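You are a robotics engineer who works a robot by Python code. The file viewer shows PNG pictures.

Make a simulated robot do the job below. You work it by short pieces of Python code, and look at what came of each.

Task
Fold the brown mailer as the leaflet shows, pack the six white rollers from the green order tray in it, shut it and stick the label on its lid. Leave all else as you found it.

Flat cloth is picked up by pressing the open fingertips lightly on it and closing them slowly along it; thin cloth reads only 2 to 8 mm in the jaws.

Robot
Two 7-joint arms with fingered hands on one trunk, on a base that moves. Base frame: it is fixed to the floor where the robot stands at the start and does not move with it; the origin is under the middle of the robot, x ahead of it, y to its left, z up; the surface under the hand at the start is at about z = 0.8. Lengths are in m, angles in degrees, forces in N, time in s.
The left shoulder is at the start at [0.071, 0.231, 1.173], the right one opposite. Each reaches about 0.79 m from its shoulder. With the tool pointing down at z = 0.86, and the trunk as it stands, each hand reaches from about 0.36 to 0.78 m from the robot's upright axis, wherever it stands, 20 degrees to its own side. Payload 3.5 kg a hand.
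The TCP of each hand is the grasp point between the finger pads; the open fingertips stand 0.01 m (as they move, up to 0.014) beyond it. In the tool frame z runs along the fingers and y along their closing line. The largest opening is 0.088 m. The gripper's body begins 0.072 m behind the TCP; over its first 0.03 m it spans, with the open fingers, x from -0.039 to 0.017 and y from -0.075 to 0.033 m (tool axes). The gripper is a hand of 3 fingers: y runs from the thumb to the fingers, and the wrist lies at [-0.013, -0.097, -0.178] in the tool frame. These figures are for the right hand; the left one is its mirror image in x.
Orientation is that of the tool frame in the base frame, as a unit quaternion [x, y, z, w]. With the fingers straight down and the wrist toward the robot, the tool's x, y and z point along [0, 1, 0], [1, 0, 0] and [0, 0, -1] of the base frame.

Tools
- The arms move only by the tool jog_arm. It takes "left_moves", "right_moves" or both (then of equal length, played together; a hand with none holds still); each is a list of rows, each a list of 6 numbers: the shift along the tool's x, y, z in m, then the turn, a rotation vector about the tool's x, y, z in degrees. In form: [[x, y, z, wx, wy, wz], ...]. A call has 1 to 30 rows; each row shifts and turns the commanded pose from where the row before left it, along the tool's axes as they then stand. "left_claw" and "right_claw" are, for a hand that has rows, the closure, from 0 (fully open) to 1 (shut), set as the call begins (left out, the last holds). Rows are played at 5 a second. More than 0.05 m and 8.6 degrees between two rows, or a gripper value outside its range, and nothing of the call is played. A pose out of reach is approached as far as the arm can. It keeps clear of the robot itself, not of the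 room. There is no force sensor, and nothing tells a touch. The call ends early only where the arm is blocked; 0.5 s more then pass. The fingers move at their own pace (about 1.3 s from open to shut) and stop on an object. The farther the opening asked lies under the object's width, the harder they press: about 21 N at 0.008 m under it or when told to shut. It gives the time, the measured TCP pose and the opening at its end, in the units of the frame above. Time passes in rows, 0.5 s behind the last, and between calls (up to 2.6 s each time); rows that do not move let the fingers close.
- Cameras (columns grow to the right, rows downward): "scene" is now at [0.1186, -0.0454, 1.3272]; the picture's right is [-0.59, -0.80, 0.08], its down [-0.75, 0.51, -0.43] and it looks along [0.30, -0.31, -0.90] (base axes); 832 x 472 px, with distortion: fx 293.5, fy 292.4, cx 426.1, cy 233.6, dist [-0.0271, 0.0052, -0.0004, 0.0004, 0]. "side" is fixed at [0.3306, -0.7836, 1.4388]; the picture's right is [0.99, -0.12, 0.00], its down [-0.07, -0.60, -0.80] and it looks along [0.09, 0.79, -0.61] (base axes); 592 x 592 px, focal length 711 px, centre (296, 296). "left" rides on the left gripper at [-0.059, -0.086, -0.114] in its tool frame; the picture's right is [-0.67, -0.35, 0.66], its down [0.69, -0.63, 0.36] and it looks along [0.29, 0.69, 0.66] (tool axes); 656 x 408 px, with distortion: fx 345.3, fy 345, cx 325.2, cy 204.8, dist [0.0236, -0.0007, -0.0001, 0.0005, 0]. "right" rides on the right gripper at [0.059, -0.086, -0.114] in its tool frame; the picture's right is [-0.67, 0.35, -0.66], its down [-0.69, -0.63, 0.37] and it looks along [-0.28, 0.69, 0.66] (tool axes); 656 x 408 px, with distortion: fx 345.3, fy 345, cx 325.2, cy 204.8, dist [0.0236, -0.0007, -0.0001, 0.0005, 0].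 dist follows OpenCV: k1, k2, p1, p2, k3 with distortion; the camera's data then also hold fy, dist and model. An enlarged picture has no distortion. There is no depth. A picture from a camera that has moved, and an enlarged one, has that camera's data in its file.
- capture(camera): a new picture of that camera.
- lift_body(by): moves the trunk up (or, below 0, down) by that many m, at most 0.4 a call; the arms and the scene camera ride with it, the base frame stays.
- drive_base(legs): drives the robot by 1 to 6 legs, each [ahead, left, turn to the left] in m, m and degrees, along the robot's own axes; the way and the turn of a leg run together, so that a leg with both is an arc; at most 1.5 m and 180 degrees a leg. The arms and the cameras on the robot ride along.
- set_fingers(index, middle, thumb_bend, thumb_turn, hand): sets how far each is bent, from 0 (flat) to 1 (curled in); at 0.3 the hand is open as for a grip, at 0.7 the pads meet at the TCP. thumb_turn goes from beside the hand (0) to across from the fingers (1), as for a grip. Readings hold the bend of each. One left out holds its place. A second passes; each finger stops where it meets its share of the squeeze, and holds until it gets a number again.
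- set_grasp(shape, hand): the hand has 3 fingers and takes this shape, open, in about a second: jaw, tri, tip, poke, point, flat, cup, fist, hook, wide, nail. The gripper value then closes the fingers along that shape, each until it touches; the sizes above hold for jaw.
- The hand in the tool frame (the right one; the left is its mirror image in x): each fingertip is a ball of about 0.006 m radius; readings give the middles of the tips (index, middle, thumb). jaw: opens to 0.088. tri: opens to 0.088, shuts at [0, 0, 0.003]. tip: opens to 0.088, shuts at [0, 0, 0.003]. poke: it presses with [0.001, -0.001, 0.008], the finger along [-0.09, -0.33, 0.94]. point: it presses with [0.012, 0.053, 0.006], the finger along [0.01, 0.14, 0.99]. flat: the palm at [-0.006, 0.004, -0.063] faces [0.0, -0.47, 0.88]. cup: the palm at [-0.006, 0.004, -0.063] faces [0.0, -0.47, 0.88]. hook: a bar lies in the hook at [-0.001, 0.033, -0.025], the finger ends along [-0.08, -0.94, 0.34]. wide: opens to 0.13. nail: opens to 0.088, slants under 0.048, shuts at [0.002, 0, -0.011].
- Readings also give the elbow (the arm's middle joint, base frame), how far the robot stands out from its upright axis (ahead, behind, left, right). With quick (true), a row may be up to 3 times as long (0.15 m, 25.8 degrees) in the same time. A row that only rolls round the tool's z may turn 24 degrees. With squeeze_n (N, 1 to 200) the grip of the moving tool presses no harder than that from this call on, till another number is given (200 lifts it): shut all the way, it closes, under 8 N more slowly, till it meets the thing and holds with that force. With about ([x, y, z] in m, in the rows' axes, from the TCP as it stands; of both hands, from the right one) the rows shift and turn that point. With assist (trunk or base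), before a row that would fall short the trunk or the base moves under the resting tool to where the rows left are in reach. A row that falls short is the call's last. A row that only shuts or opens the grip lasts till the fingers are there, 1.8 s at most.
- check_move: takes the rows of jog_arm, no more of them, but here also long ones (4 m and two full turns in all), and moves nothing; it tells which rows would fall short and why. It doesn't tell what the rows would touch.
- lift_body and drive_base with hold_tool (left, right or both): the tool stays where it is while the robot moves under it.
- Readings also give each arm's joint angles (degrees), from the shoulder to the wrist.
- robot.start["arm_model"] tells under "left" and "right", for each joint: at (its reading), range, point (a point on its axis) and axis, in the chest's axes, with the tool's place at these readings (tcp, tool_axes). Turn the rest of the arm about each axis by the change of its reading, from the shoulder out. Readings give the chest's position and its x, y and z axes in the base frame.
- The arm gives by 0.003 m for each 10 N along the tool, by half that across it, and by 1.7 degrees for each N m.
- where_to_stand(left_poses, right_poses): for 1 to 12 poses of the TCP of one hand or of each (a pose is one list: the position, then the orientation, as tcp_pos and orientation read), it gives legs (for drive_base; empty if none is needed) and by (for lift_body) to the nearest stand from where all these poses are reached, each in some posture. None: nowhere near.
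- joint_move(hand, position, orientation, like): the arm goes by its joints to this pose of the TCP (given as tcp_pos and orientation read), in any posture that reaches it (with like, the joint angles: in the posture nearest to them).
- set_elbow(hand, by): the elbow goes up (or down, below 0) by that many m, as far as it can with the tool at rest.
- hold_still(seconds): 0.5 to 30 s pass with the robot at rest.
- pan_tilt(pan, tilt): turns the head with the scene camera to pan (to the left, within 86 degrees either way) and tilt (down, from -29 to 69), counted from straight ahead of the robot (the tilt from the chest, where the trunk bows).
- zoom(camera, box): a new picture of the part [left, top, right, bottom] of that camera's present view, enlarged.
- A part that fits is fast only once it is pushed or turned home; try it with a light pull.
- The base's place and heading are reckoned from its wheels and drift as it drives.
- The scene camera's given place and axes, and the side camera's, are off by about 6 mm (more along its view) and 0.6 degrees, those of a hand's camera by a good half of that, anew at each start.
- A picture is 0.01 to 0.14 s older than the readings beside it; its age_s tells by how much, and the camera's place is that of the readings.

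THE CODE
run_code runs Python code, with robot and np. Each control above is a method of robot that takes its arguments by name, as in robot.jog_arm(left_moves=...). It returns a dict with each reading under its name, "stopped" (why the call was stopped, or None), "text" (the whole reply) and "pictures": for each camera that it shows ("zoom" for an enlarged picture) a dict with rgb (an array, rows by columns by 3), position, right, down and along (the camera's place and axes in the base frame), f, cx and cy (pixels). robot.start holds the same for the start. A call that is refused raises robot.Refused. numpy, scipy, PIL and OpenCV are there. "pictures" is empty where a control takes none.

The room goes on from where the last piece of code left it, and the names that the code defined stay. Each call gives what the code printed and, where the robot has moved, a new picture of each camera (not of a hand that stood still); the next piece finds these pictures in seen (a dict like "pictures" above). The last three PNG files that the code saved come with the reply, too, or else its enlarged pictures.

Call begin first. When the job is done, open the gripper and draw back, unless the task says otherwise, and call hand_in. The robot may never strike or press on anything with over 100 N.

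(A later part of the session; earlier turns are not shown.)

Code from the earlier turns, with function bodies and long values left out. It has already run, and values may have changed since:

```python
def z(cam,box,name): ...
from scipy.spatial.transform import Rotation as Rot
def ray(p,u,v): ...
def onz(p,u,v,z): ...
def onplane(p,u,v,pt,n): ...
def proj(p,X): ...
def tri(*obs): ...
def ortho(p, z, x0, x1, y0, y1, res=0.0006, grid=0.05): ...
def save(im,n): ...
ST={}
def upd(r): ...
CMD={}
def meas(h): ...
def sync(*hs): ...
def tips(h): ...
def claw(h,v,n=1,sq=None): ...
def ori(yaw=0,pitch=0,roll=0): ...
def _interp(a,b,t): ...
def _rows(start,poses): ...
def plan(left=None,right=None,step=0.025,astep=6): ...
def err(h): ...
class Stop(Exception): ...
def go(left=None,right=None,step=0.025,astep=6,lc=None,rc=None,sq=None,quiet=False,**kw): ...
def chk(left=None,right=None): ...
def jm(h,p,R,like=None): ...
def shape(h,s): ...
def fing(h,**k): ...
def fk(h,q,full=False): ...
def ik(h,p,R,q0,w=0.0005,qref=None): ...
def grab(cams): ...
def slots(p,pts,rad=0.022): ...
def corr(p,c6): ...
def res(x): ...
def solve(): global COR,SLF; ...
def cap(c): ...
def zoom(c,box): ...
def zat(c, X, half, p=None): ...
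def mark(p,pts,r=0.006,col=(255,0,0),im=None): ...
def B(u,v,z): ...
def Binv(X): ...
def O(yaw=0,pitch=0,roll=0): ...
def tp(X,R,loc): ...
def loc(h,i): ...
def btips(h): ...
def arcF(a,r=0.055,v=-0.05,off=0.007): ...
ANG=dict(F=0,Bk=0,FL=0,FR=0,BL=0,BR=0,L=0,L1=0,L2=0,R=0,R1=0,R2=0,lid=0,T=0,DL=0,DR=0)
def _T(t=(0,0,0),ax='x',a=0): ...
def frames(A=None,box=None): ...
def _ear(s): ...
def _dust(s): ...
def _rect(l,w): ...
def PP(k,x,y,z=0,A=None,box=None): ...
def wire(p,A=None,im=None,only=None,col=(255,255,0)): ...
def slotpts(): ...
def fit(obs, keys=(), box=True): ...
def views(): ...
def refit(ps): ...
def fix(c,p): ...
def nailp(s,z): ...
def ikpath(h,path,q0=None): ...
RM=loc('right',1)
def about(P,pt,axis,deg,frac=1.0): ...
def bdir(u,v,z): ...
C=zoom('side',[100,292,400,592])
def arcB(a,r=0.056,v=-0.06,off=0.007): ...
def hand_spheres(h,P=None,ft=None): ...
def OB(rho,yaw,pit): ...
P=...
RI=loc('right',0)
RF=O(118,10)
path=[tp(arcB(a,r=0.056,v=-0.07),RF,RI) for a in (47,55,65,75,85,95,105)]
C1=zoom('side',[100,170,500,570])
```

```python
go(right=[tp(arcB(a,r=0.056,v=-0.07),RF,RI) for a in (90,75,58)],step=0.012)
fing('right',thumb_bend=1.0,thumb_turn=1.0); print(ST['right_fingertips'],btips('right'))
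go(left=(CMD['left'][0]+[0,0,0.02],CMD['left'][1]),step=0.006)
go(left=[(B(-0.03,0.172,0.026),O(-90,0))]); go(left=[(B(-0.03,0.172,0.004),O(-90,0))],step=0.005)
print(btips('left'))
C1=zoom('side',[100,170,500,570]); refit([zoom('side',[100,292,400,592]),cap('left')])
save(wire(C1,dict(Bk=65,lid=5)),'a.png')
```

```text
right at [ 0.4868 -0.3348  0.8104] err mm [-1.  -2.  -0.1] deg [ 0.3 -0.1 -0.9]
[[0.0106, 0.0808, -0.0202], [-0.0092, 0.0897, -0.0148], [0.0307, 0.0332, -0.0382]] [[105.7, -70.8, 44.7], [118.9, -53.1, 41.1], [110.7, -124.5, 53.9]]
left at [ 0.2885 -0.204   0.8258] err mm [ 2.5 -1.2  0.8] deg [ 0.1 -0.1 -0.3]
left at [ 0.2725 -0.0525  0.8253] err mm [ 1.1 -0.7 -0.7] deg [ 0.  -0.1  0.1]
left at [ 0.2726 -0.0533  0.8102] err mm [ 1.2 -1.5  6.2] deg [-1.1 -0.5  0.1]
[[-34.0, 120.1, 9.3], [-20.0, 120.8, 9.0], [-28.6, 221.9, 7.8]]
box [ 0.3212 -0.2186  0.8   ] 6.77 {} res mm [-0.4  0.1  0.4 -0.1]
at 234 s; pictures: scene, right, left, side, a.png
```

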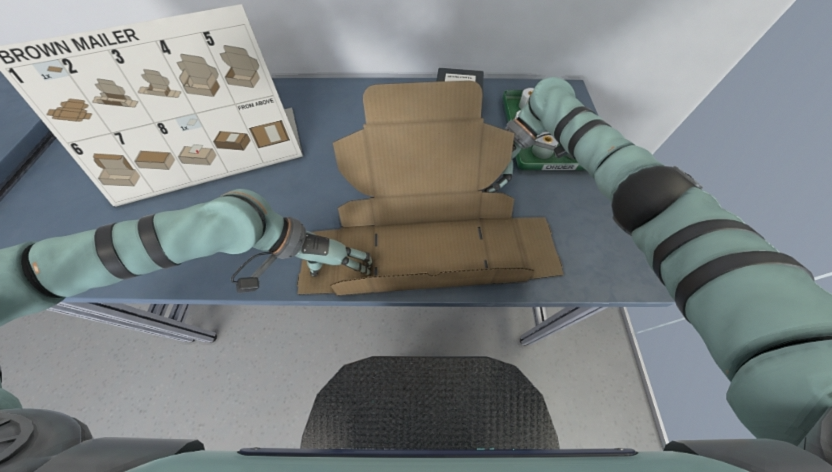

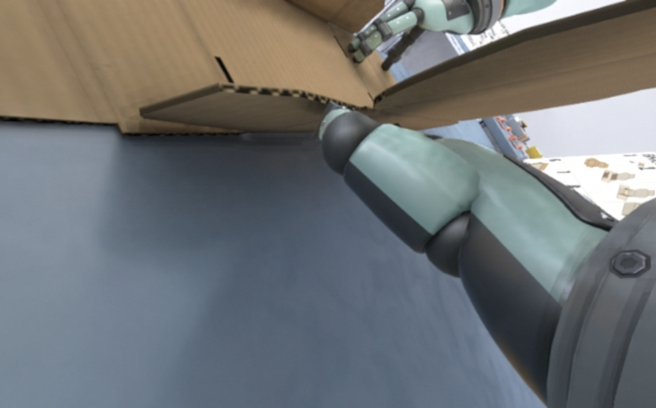

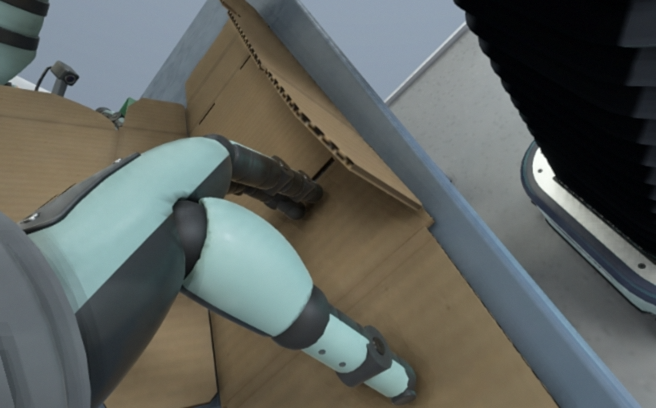

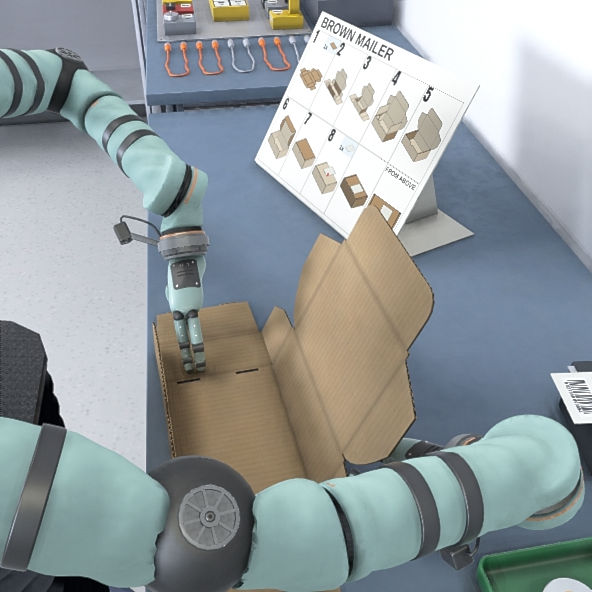

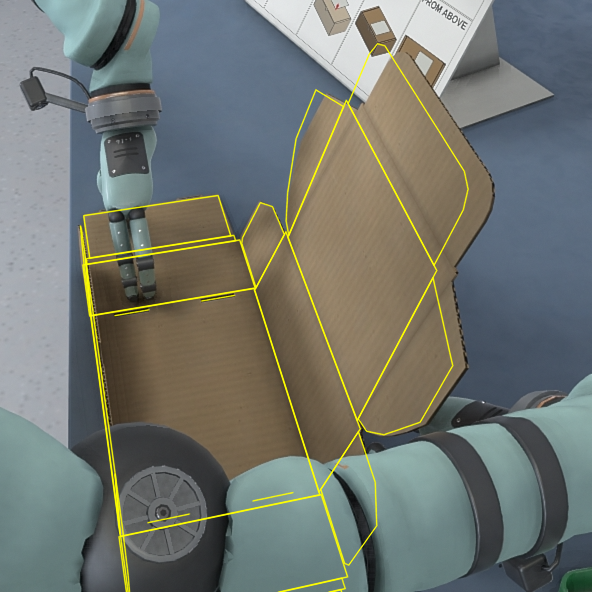

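```python
RI=np.array([0.0106,0.0808,-0.0202])
go(right=[tp(arcB(a,r=r,v=-0.06),RF,RI) for a,r in ((65,.058),(75,.057),(85,.056),(95,.055),(105,.054),(115,.054),(125,.054),(135,.054))],step=0.006,astep=3)
print(btips('right'),btips('left'))
C1=zoom('side',[100,170,500,570]); A1=zat('scene',B(0,0,0.05),0.16)
go(right=[tp(arcB(a,r=0.055,v=-0.06),RF,RI) for a in (120,105,90,75)],step=0.012)
C=zoom('side',[100,170,500,570]); refit([zoom('side',[100,292,400,592]),cap('left')])
save(np.hstack([wire(C1,dict(Bk=130,lid=5)),wire(C,dict(Bk=90,lid=0))]),'a.png')
```

```text
right at [ 0.4176 -0.3312  0.812 ] err mm [-1.4 -1.3  1.8] deg [ 0.7  0.3 -1.4]
[[41.9, -57.7, 48.3], [52.2, -42.9, 43.3], [38.2, -114.2, 61.6]] [[-34.3, 119.4, 9.8], [-20.2, 118.8, 8.5], [-29.9, 217.2, 8.6]]
right at [ 0.4705 -0.3236  0.8188] err mm [-2.4 -0.1  0.4] deg [ 0.4  0.1 -0.8]
box [ 0.3167 -0.2217  0.8   ] 4.89 {} res mm [-0.2  0.   0.2 -0. ]
at 243 s; pictures: scene, right, left, side, a.png
```

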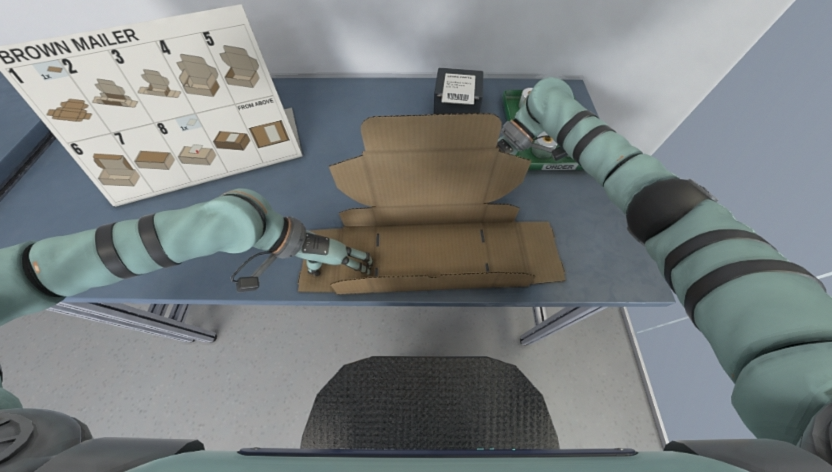

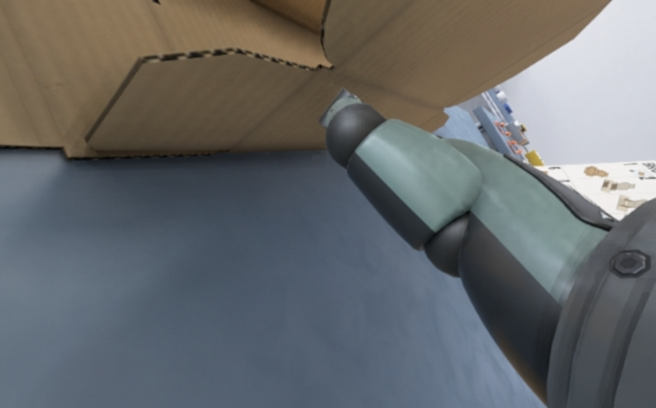

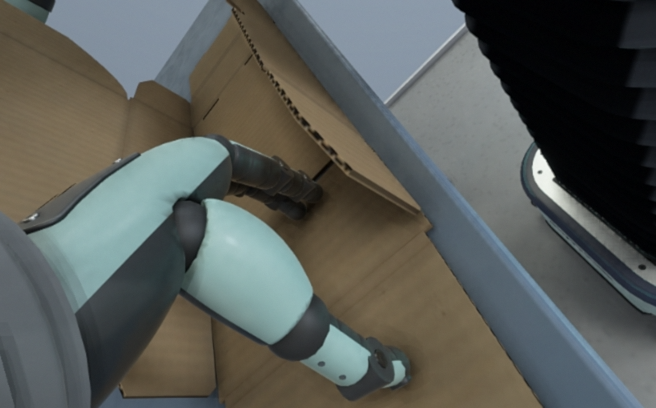

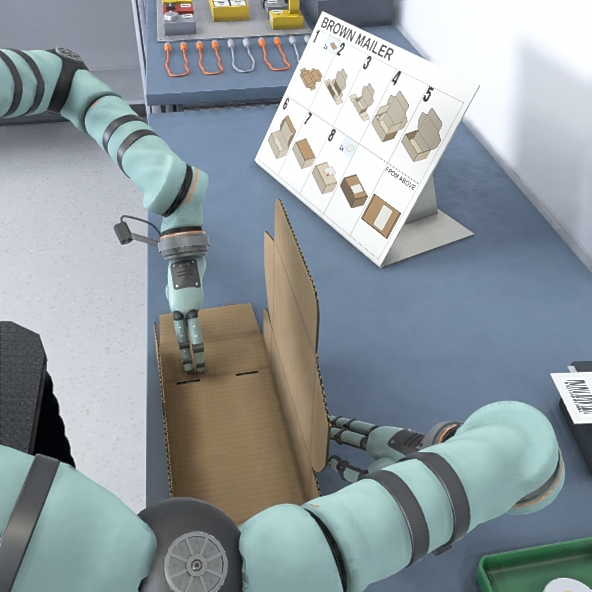

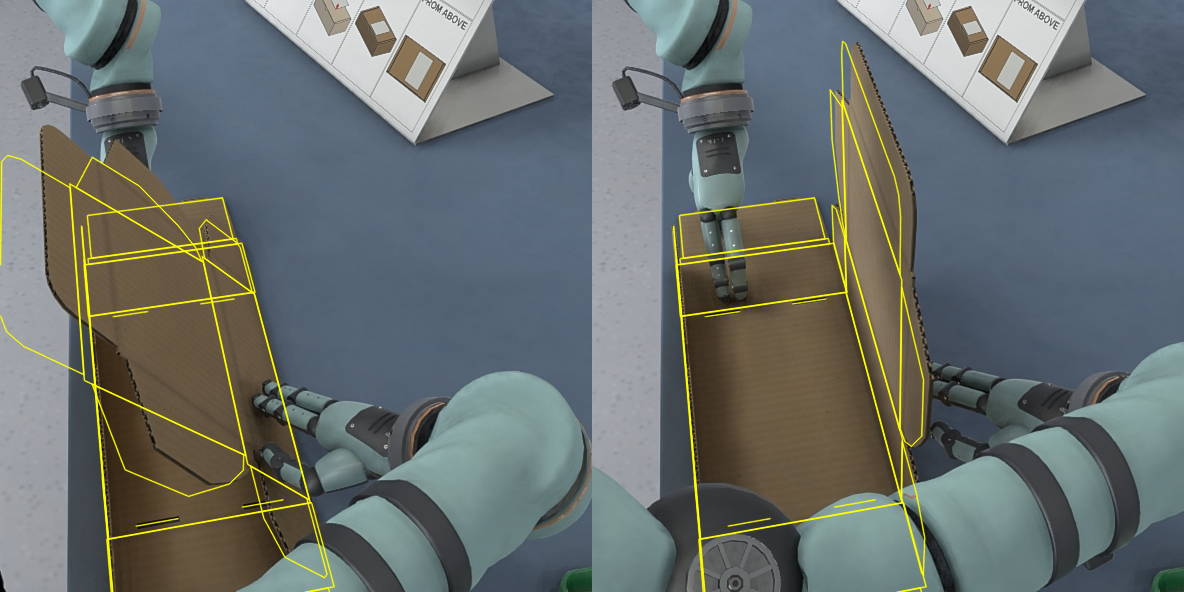

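```python
RF=O(118,10)
go(right=[tp(arcB(a,r=r,v=-0.06),RF,RI) for a,r in ((85,.056),(95,.055),(105,.054),(115,.054),(125,.054),(134,.054))],step=0.007,astep=3)
print(btips('right'),btips('left'))
go(right=[tp(arcB(a,r=0.055,v=-0.06),RF,RI) for a in (120,105,90,70)],step=0.012)
go(right=[tp(B(0.11,-0.2,0.08),O(105,10),RI),tp(B(0.06,-0.28,0.10),O(80,10),RI)])
C=zoom('side',[100,170,520,590]); refit([zoom('side',[100,292,400,592]),cap('left'),cap('right')])
A=zat('scene',B(0,0,0.06),0.16)
ANG.update(Bk=90,lid=0,F=92)
save(wire(C),'a.png'); save(wire(A),'b.png')
```

```text
right at [ 0.409  -0.3386  0.8127] err mm [-2.5 -2.4  1.9] deg [ 0.5  0.  -1.2]
[[41.7, -59.1, 47.6], [51.5, -43.9, 43.5], [38.4, -114.0, 66.4]] [[-32.4, 119.6, 10.2], [-18.0, 120.4, 8.9], [-31.1, 215.5, 9.8]]
right at [ 0.4659 -0.3338  0.8173] err mm [-3.2 -2.5  0.9] deg [ 0.2 -0.2 -0.9]
right at [ 0.3974 -0.5736  0.8646] err mm [-6.8 -1.3 -1.5] deg [ 0.4 -0.5 -1. ]
box [ 0.3166 -0.2226  0.8   ] 4.68 {} res mm [-0.1  0.3  0.2  0.3 -0.2 -0.3  0.1 -0.2]
at 257 s; pictures: scene, right, side, a.png, b.png
```

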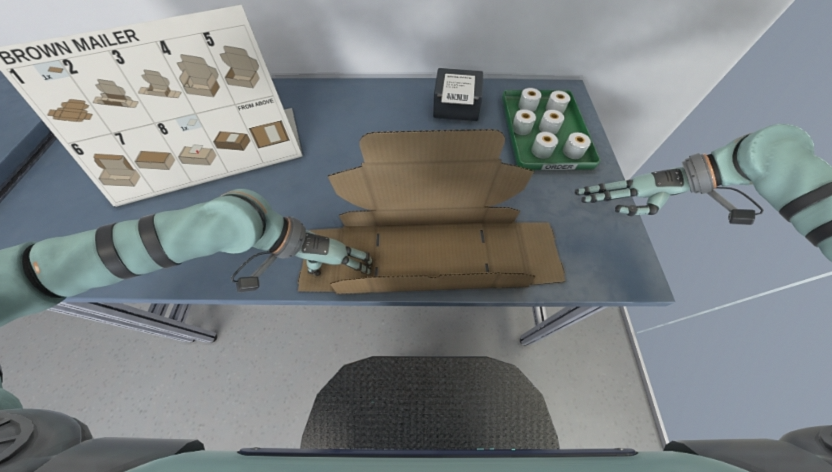

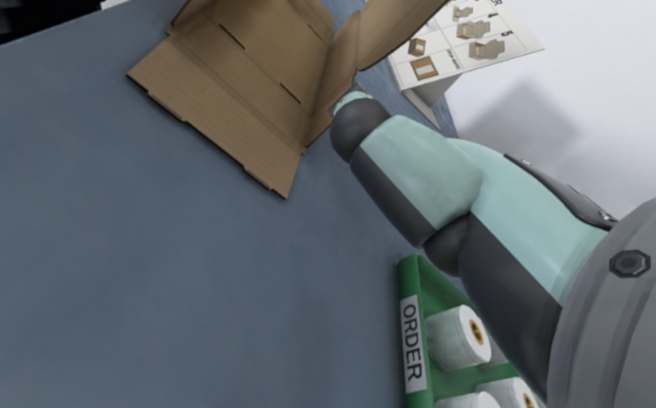

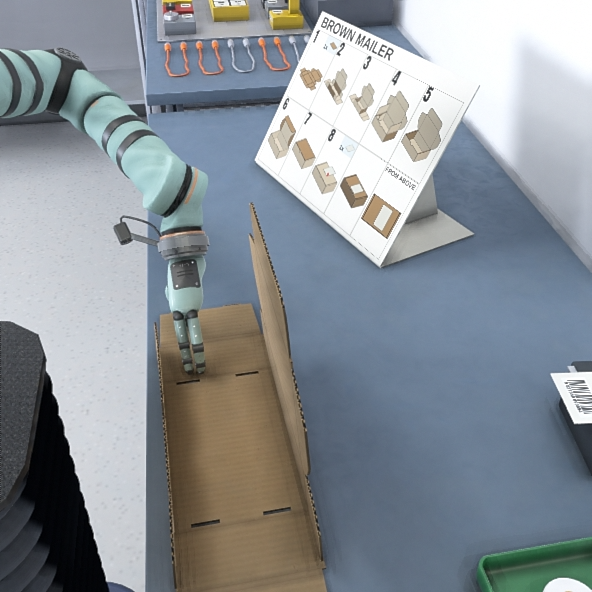

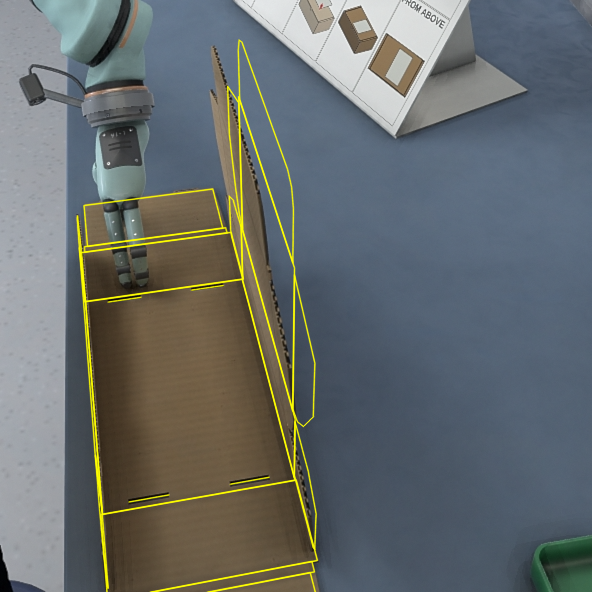

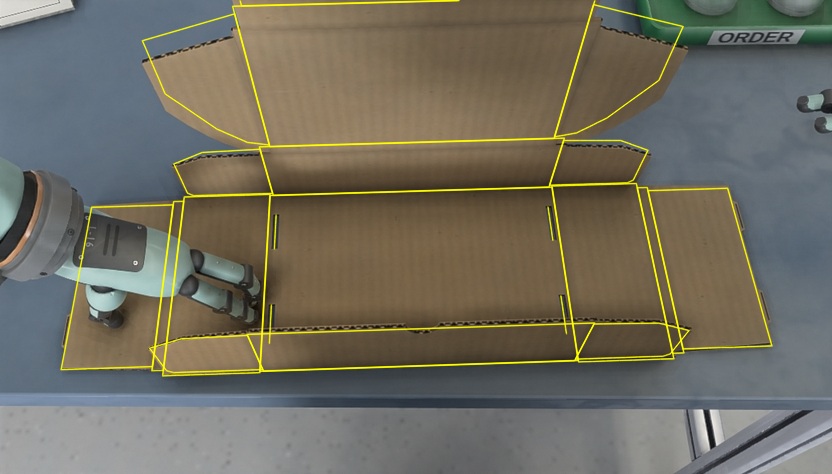

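```python
def settle(h,P=None):
    # in free air: take the reading as the commanded pose, then go to P
    P=P or CMD[h]; sync(h); go(**{h:P},quiet=True)
ANG.update(Bk=91,lid=5,F=93)
go(left=(CMD['left'][0]+[0,0,0.022],CMD['left'][1]),step=0.006); 
go(left=[(B(-0.015,0.04,0.026),O(-90,0))],lc=0.0); settle('left'); go(left=[(B(-0.015,0.04,0.006),O(-90,0))],step=0.005)
shape('right','point'); fing('right',index=0.05); print(ST['right_fingertips']); settle('right')
RI=loc('right',0)
def arcE(fb,s,a,r=0.047,z=0.028,off=0.007):
    # fb=-1 front,+1 back; s=+1 left,-1 right
    a=np.radians(a); return B(fb*(0.072-r*np.sin(a)+off*np.cos(a)),s*(0.110+r*np.cos(a)+off*np.sin(a)),z)
RE=O(85,-3)
path=[tp(B(-0.09,-0.2,0.11),RE,RI),tp(arcE(-1,-1,-12),RE,RI)]+[tp(arcE(-1,-1,a),RE,RI) for a in range(0,136,15)]
print(chk(right=path).split('\n')[0])
go(right=path[:2]); go(right=path[2:],step=0.007)
print(btips('right'))
A1=zat('scene',B(0,-0.08,0.03),0.10)
go(right=[tp(arcE(-1,-1,a),RE,RI) for a in (115,95,75)]+[tp(B(-0.03,-0.17,0.04),RE,RI)],step=0.012)
A=zat('scene',B(0,-0.08,0.03),0.10); refit([zoom('side',[100,292,400,592]),cap('left')])
save(np.vstack([wire(A1,dict(FR=133),only=['F','FR','base']),wire(A,dict(FR=90),only=['F','FR','base'])]),'a.png')
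```

```text
left at [ 0.2732 -0.0531  0.8259] err mm [ 1.8 -1.3 -0.1] deg [ 0.  -0.1 -0.1]
left at [ 0.3    -0.1832  0.8255] err mm [ 1.6  0.7 -0.5] deg [ 0.1 -0.1  0. ]
left at [ 0.2977 -0.1867  0.8117] err mm [-0.7 -2.8  5.7] deg [-0.7 -0.5  0.1]
[[0.0084, 0.0706, -0.0112], [-0.0077, -0.0056, -0.0496], [0.0155, 0.0257, -0.0227]]
every row is in reach
right at [ 0.2497 -0.46    0.8162] err mm [ 0.9  0.3 -0.8] deg [-0.2  0.1 -0.4]
right at [ 0.3006 -0.3841  0.8163] err mm [ 3.2 -0.8 -0.7] deg [-0.1  0.1 -0.5]
[[-37.3, -82.2, 26.0], [-21.7, -163.3, 66.1], [-41.9, -131.4, 37.6]]
right at [ 0.3096 -0.4697  0.8288] err mm [ 1.2  1.3 -0.2] deg [-0.1  0.1 -0.5]
box [ 0.3172 -0.2232  0.8   ] 4.79 {} res mm [-0.1  0.7  0.7 -0.  -0.6 -0.5]
at 278 s; pictures: scene, right, left, side, a.png
```

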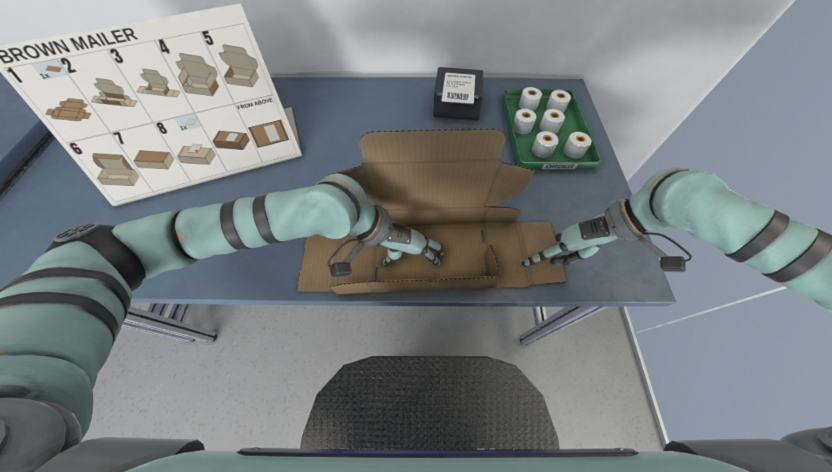

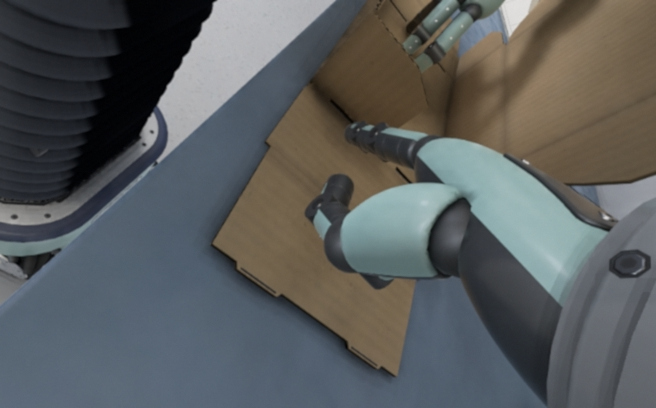

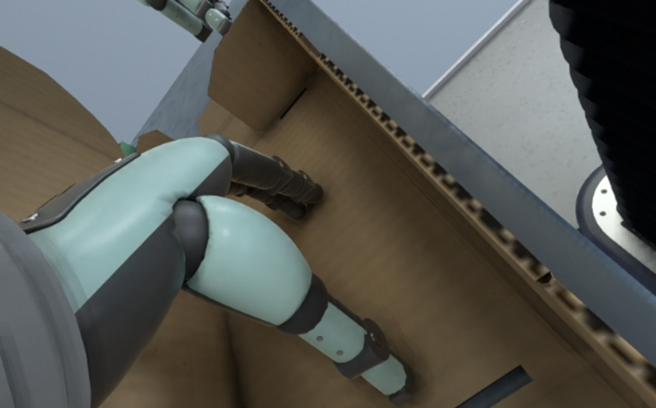

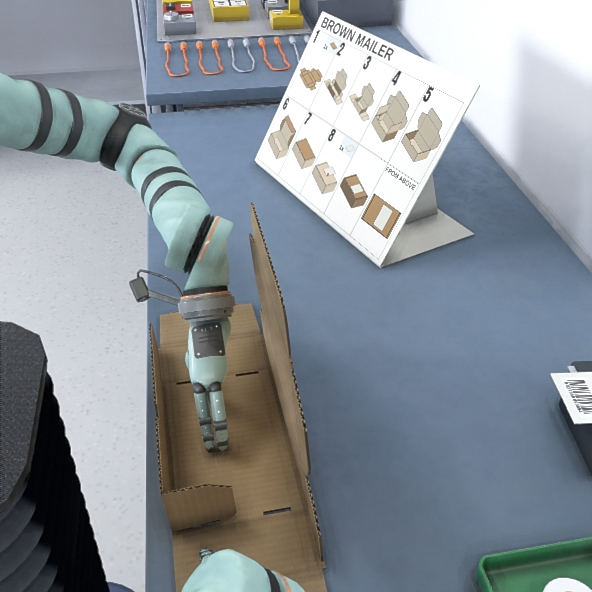

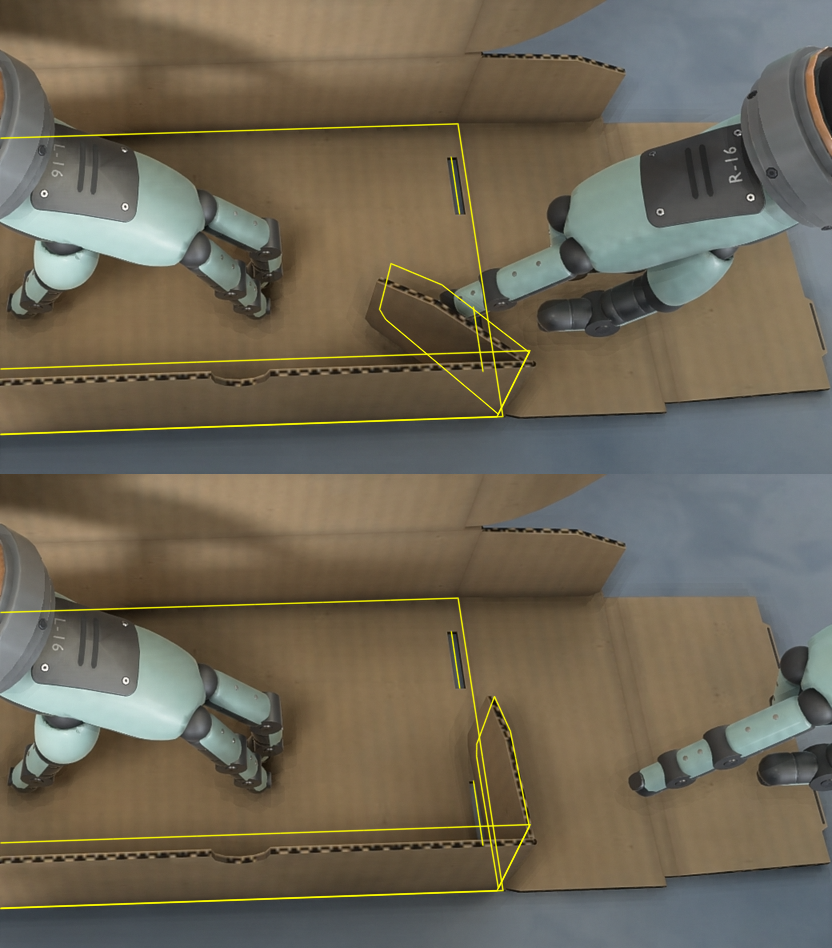

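```python
ANG.update(FR=91,F=88)
RE=O(95,0)
path=[tp(B(0.0,-0.215,0.04),RE,RI),tp(B(0.092,-0.215,0.035),RE,RI),tp(arcE(1,-1,-10),RE,RI)]+[tp(arcE(1,-1,a),RE,RI) for a in (0,15,30,45,60,75,90,105,120,136)]
print(chk(right=path).split('\n')[0])
go(right=path[:3]); go(right=path[3:],step=0.007)
print(btips('right'))
A1=zat('scene',B(0,-0.08,0.03),0.10)
go(right=[tp(arcE(1,-1,a),RE,RI) for a in (115,95,75)]+[tp(B(0.03,-0.18,0.04),RE,RI)],step=0.012)
A=zat('scene',B(0,-0.08,0.03),0.10); refit([zoom('side',[100,292,400,592]),cap('left')])
save(np.vstack([wire(A1,dict(BR=135),only=['Bk','BR','base']),wire(A,dict(BR=90),only=['Bk','BR','base','lid'])]),'a.png')
```

```text
every row is in reach
right at [ 0.4376 -0.4425  0.8125] err mm [-0.4  1.2 -0.5] deg [-0.3 -0.  -0.3]
right at [ 0.3793 -0.3743  0.8126] err mm [ 0.1  0.1 -0.4] deg [-0.2 -0.  -0.2]
[[20.4, -84.4, 26.4], [57.4, -160.5, 62.2], [31.6, -131.4, 35.2]]
right at [ 0.3851 -0.4731  0.8246] err mm [ 1.9  0.2 -0.4] deg [-0.2 -0.  -0.3]
box [ 0.3167 -0.2235  0.8   ] 4.87 {} res mm [-0.   0.5  0.  -0.4]
at 287 s; pictures: scene, right, side, a.png
```

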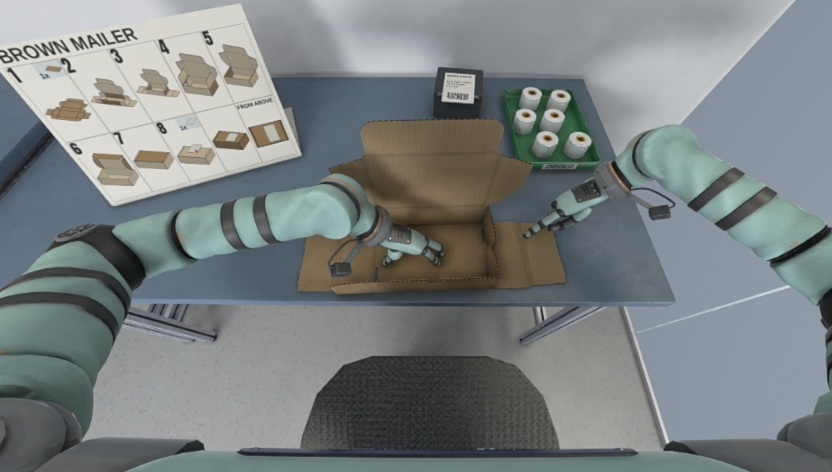

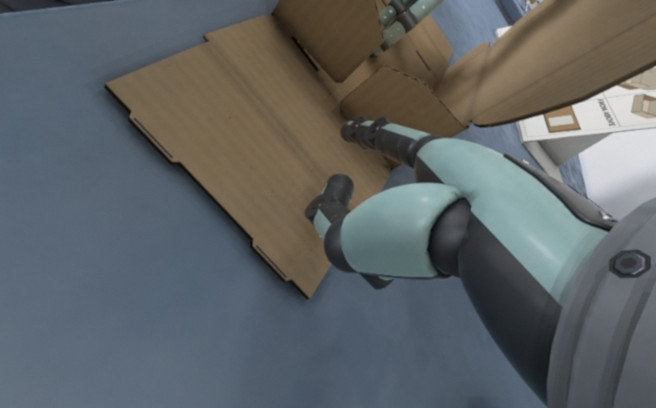

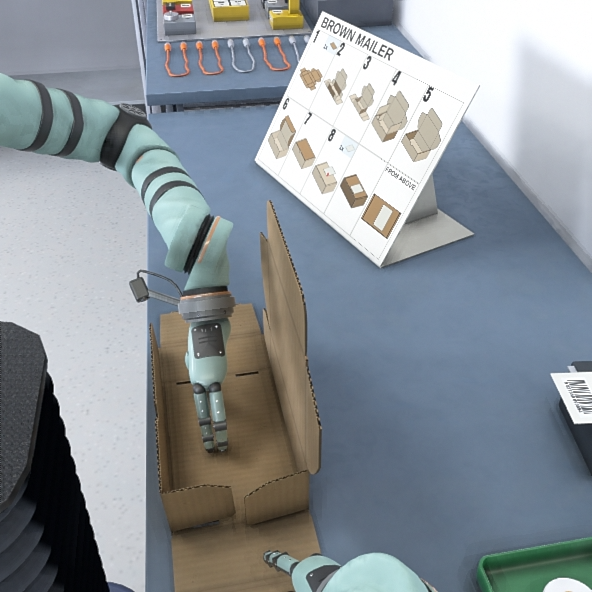

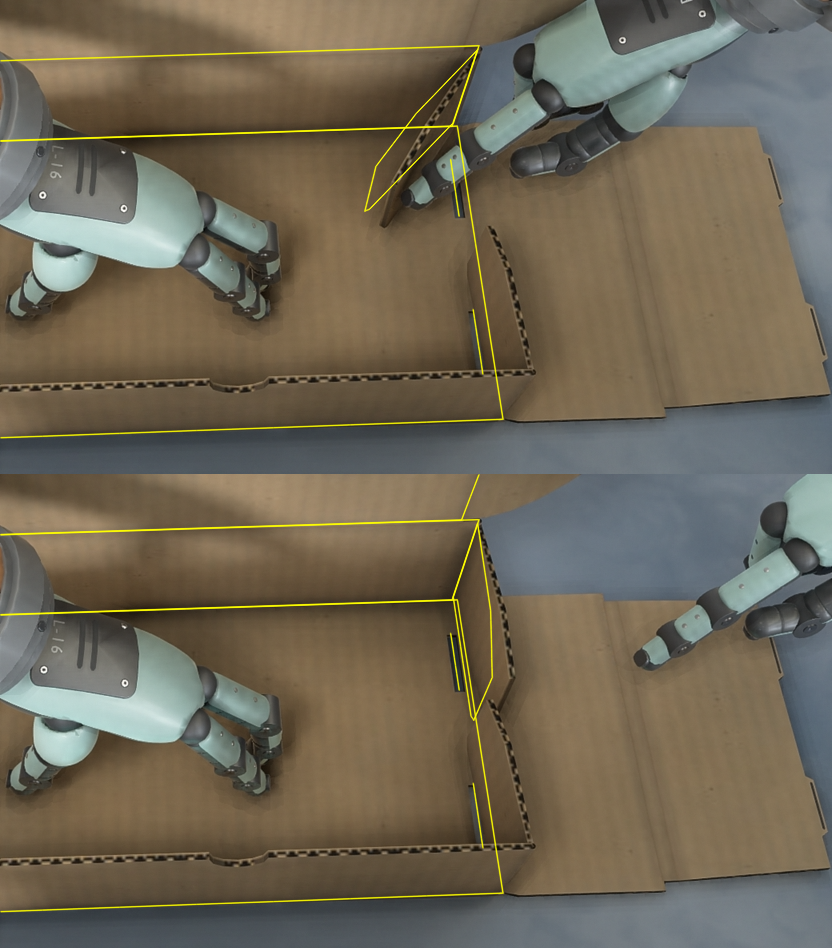

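```python
RE=O(75,0)
go(right=[tp(arcE(1,-1,a,r=0.042),RE,RI) for a in (70,90,105,120,132,141)],step=0.007)
print(btips('right'))
A1=zat('scene',B(0,-0.08,0.03),0.10)
go(right=[tp(arcE(1,-1,a,r=0.042),RE,RI) for a in (115,95,75)]+[tp(B(0.03,-0.18,0.04),RE,RI)],step=0.012)
A=zat('scene',B(0,-0.08,0.03),0.10)
save(np.vstack([wire(A1,dict(BR=135),only=['Bk','BR','base']),wire(A,dict(BR=90),only=['Bk','BR','base','lid'])]),'a.png')
```

```text
right at [ 0.3591 -0.3802  0.8134] err mm [ 0.6 -2.5  0.4] deg [-0.2  0.2  0. ]
[[26.0, -82.8, 27.3], [35.1, -166.9, 63.0], [20.7, -130.8, 36.0]]
right at [ 0.3569 -0.4761  0.8261] err mm [0.1 0.3 1.1] deg [-0.1  0.2 -0.1]
at 294 s; pictures: scene, right, side, a.png
```

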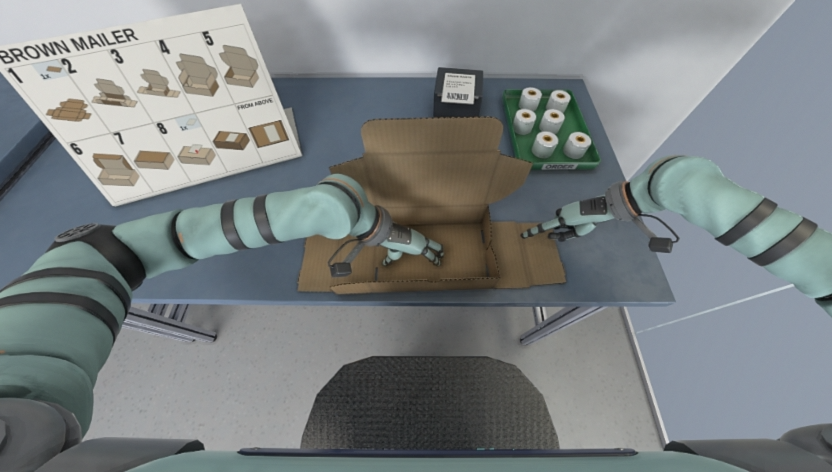

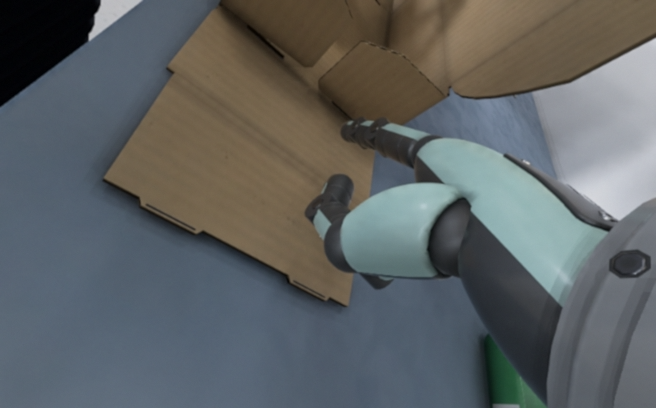

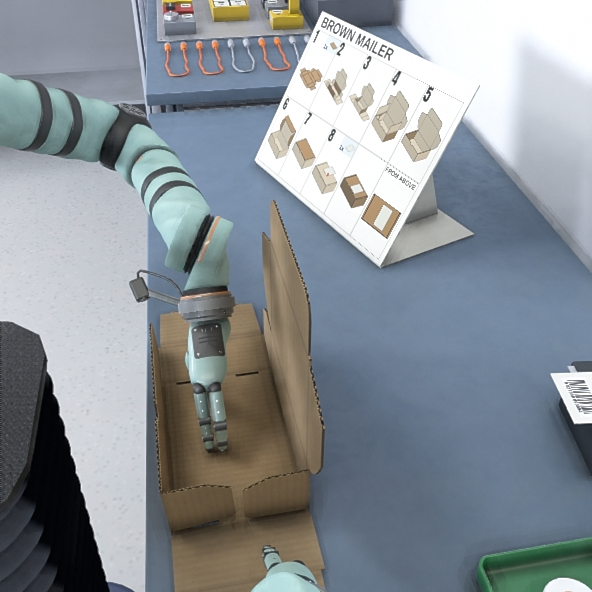

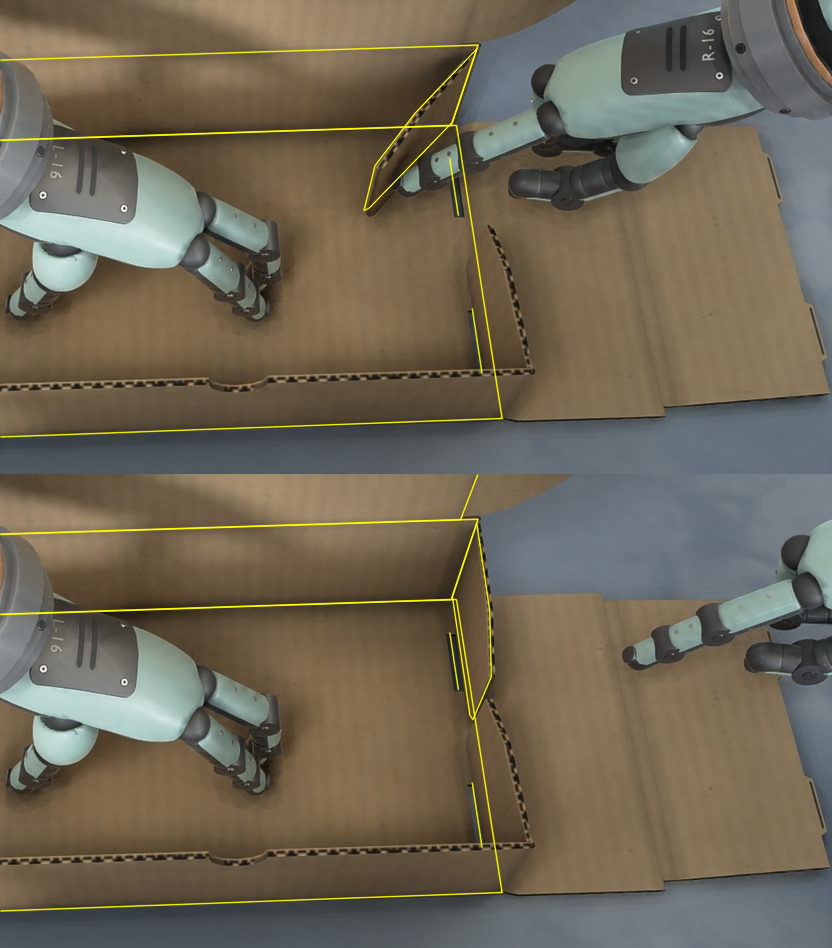

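```python
ANG.update(BR=89,Bk=90,lid=0)
go(left=[(CMD['left'][0]+[0,0,0.02],CMD['left'][1]),(B(-0.02,0.06,0.11),O(-90,0)),(B(-0.03,0.27,0.11),O(-85,0))],right=[(B(0.0,-0.25,0.06),O(85,0)),(B(-0.015,-0.25,0.12),O(90,0))])
shape('right','jaw'); shape('left','point'); fing('left',index=0.05); print(ST['left_fingertips']); settle('left')
go(right=[(B(-0.012,-0.02,0.11),O(90,0)),(B(-0.012,-0.02,0.026),O(90,0))]); settle('right'); go(right=[(B(-0.012,-0.02,0.006),O(90,0))],step=0.005)
refit([zoom('side',[100,292,400,592]),cap('right'),cap('left')])
LI=loc('left',0); LE=O(-88,-3)
path=[tp(B(-0.09,0.2,0.10),LE,LI),tp(arcE(-1,1,-12),LE,LI)]+[tp(arcE(-1,1,a),LE,LI) for a in (0,15,30,45,60,75,90,105,120,133)]
print(chk(left=path).split('\n')[0])
go(left=path[:2]); go(left=path[2:],step=0.007)
print(btips('left'))
A1=zat('scene',B(0,0.08,0.03),0.10)
go(left=[tp(arcE(-1,1,a),LE,LI) for a in (115,95,75)]+[tp(B(-0.03,0.17,0.04),LE,LI)],step=0.012)
A=zat('scene',B(0,0.08,0.03),0.10)
save(np.vstack([wire(A1,dict(FL=135),only=['F','FL','base']),wire(A,dict(FL=90),only=['F','FL','base'])]),'a.png')
```

```text
left at [0.2633 0.0444 0.9105] err mm [-0.6  1.5  0.5] deg [-0.1  0.1 -0.2]
right at [ 0.3237 -0.4731  0.9194] err mm [ 0.7  0.8 -0.6] deg [-0.3  0.1 -0.2]
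[[-0.0085, 0.0612, -0.0031], [0.008, -0.0065, -0.0489], [-0.0144, 0.0265, -0.0227]]
right at [ 0.3091 -0.2455  0.8265] err mm [ 2.6 -1.   0.5] deg [-0.3  0.1 -0.2]
right at [ 0.3056 -0.2435  0.8098] err mm [-0.9  1.   3.8] deg [ 1.4 -0.3  0.1]
box [ 0.3167 -0.2235  0.8   ] 4.87 {} res mm []
every row is in reach
left at [0.2141 0.0008 0.8149] err mm [-0.5 -2.2 -0. ] deg [-0.2 -0.3  0.2]
left at [ 0.2755 -0.0655  0.8123] err mm [-0.8 -2.  -2.6] deg [-0.4 -0.4  0.3]
[[-21.1, 74.7, 36.2], [-20.2, 165.6, 61.5], [-41.1, 132.9, 33.7]]
left at [0.2744 0.0212 0.8254] err mm [ 2.7 -2.2 -1.5] deg [-0.4 -0.4  0.3]
at 324 s; pictures: scene, right, left, side, a.png
```

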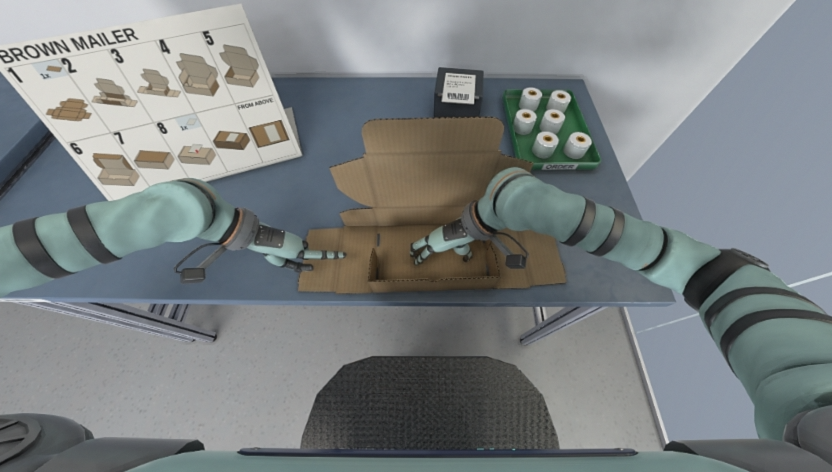

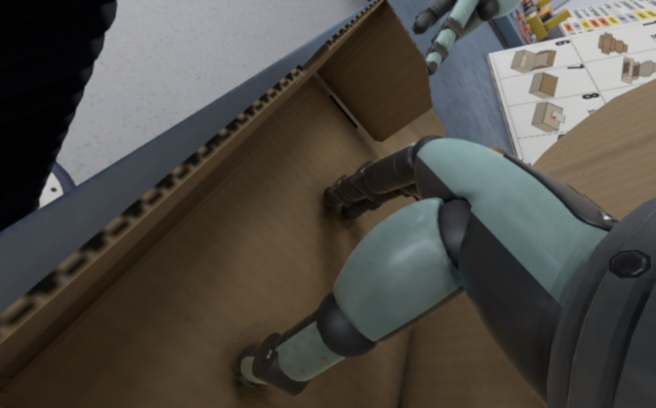

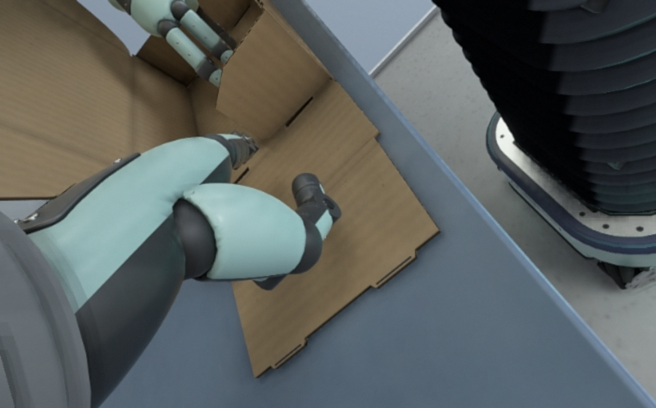

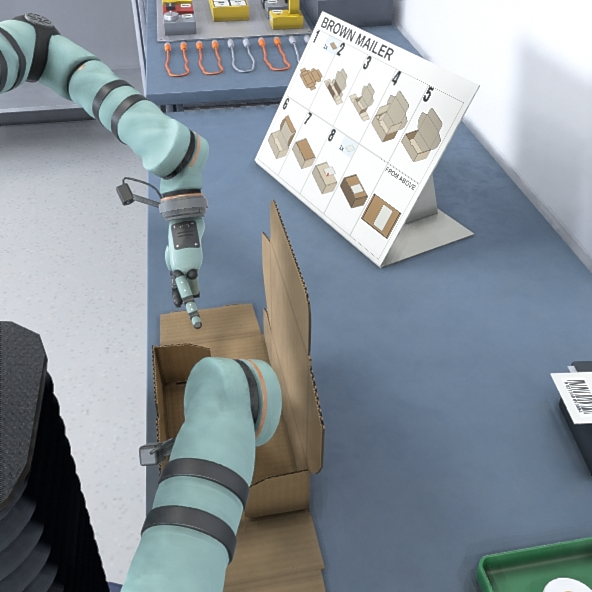

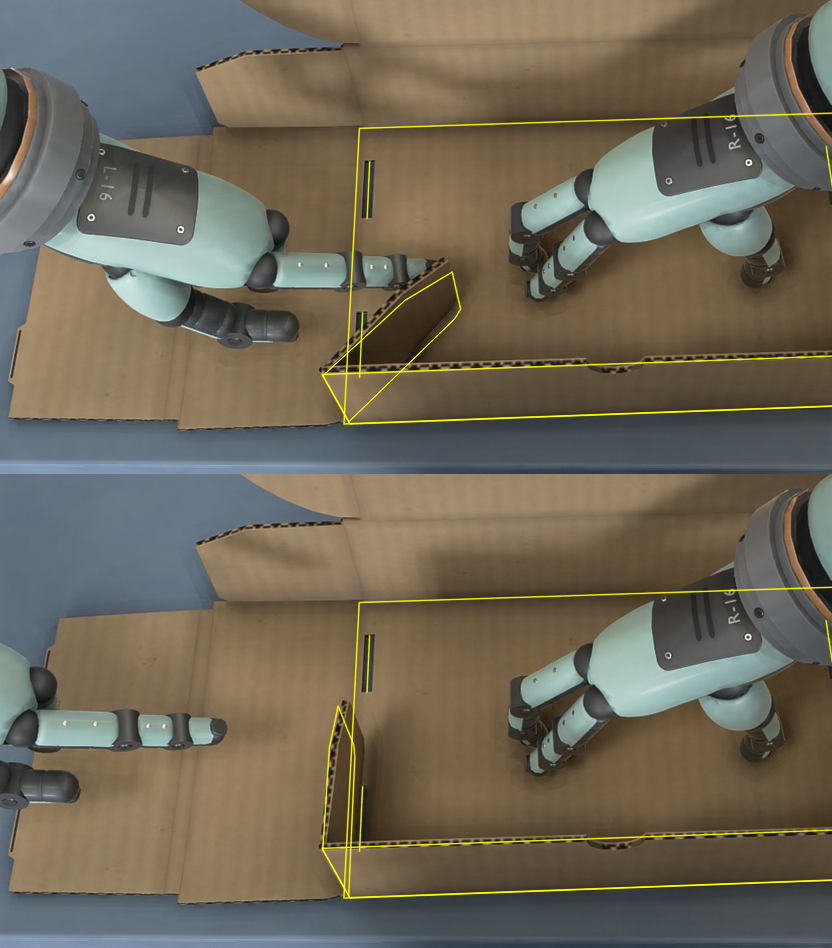

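```python
ANG.update(FL=92)
print(ST['left_fingertips']); LI=loc('left',0); sync('left')
LE=O(-97,0); LE2=O(-80,0)
path=[tp(B(0.0,0.215,0.04),LE,LI),tp(B(0.092,0.215,0.035),LE,LI),tp(arcE(1,1,-10),LE,LI)]+[tp(arcE(1,1,a,r=0.044),LE if a<70 else LE2,LI) for a in (0,15,30,45,60,90,105,120,130,138)]
print(chk(left=path).split('\n')[0])
go(left=path[:3]); go(left=path[3:],step=0.007)
print(btips('left'))
A1=zat('scene',B(0,0.08,0.03),0.10)
go(left=[tp(arcE(1,1,a,r=0.044),LE2,LI) for a in (115,95,75)]+[tp(B(0.03,0.18,0.04),LE2,LI)],step=0.012)
A=zat('scene',B(0,0.08,0.03),0.10)
save(np.vstack([wire(A1,dict(BL=135),only=['Bk','BL','base']),wire(A,dict(BL=90),only=['Bk','BL','base'])]),'a.png')
```

```text
[[0.0044, 0.0853, -0.0272], [0.008, -0.0065, -0.0489], [-0.0144, 0.0265, -0.0227]]
every row is in reach
left at [0.385  0.0236 0.8018] err mm [-4.1 -0.2  1. ] deg [ 0.5  0.2 -0.3]
left at [ 0.3171 -0.0567  0.8   ] err mm [-3.7  0.7 -0.8] deg [ 0.4  0.3 -0.4]
[[33.2, 82.6, 26.5], [21.6, 173.6, 48.9], [4.9, 137.5, 22.5]]
left at [0.3008 0.0394 0.8141] err mm [-4.4 -0.3  1.3] deg [ 0.4  0.3 -0.4]
at 339 s; pictures: scene, left, side, a.png
```

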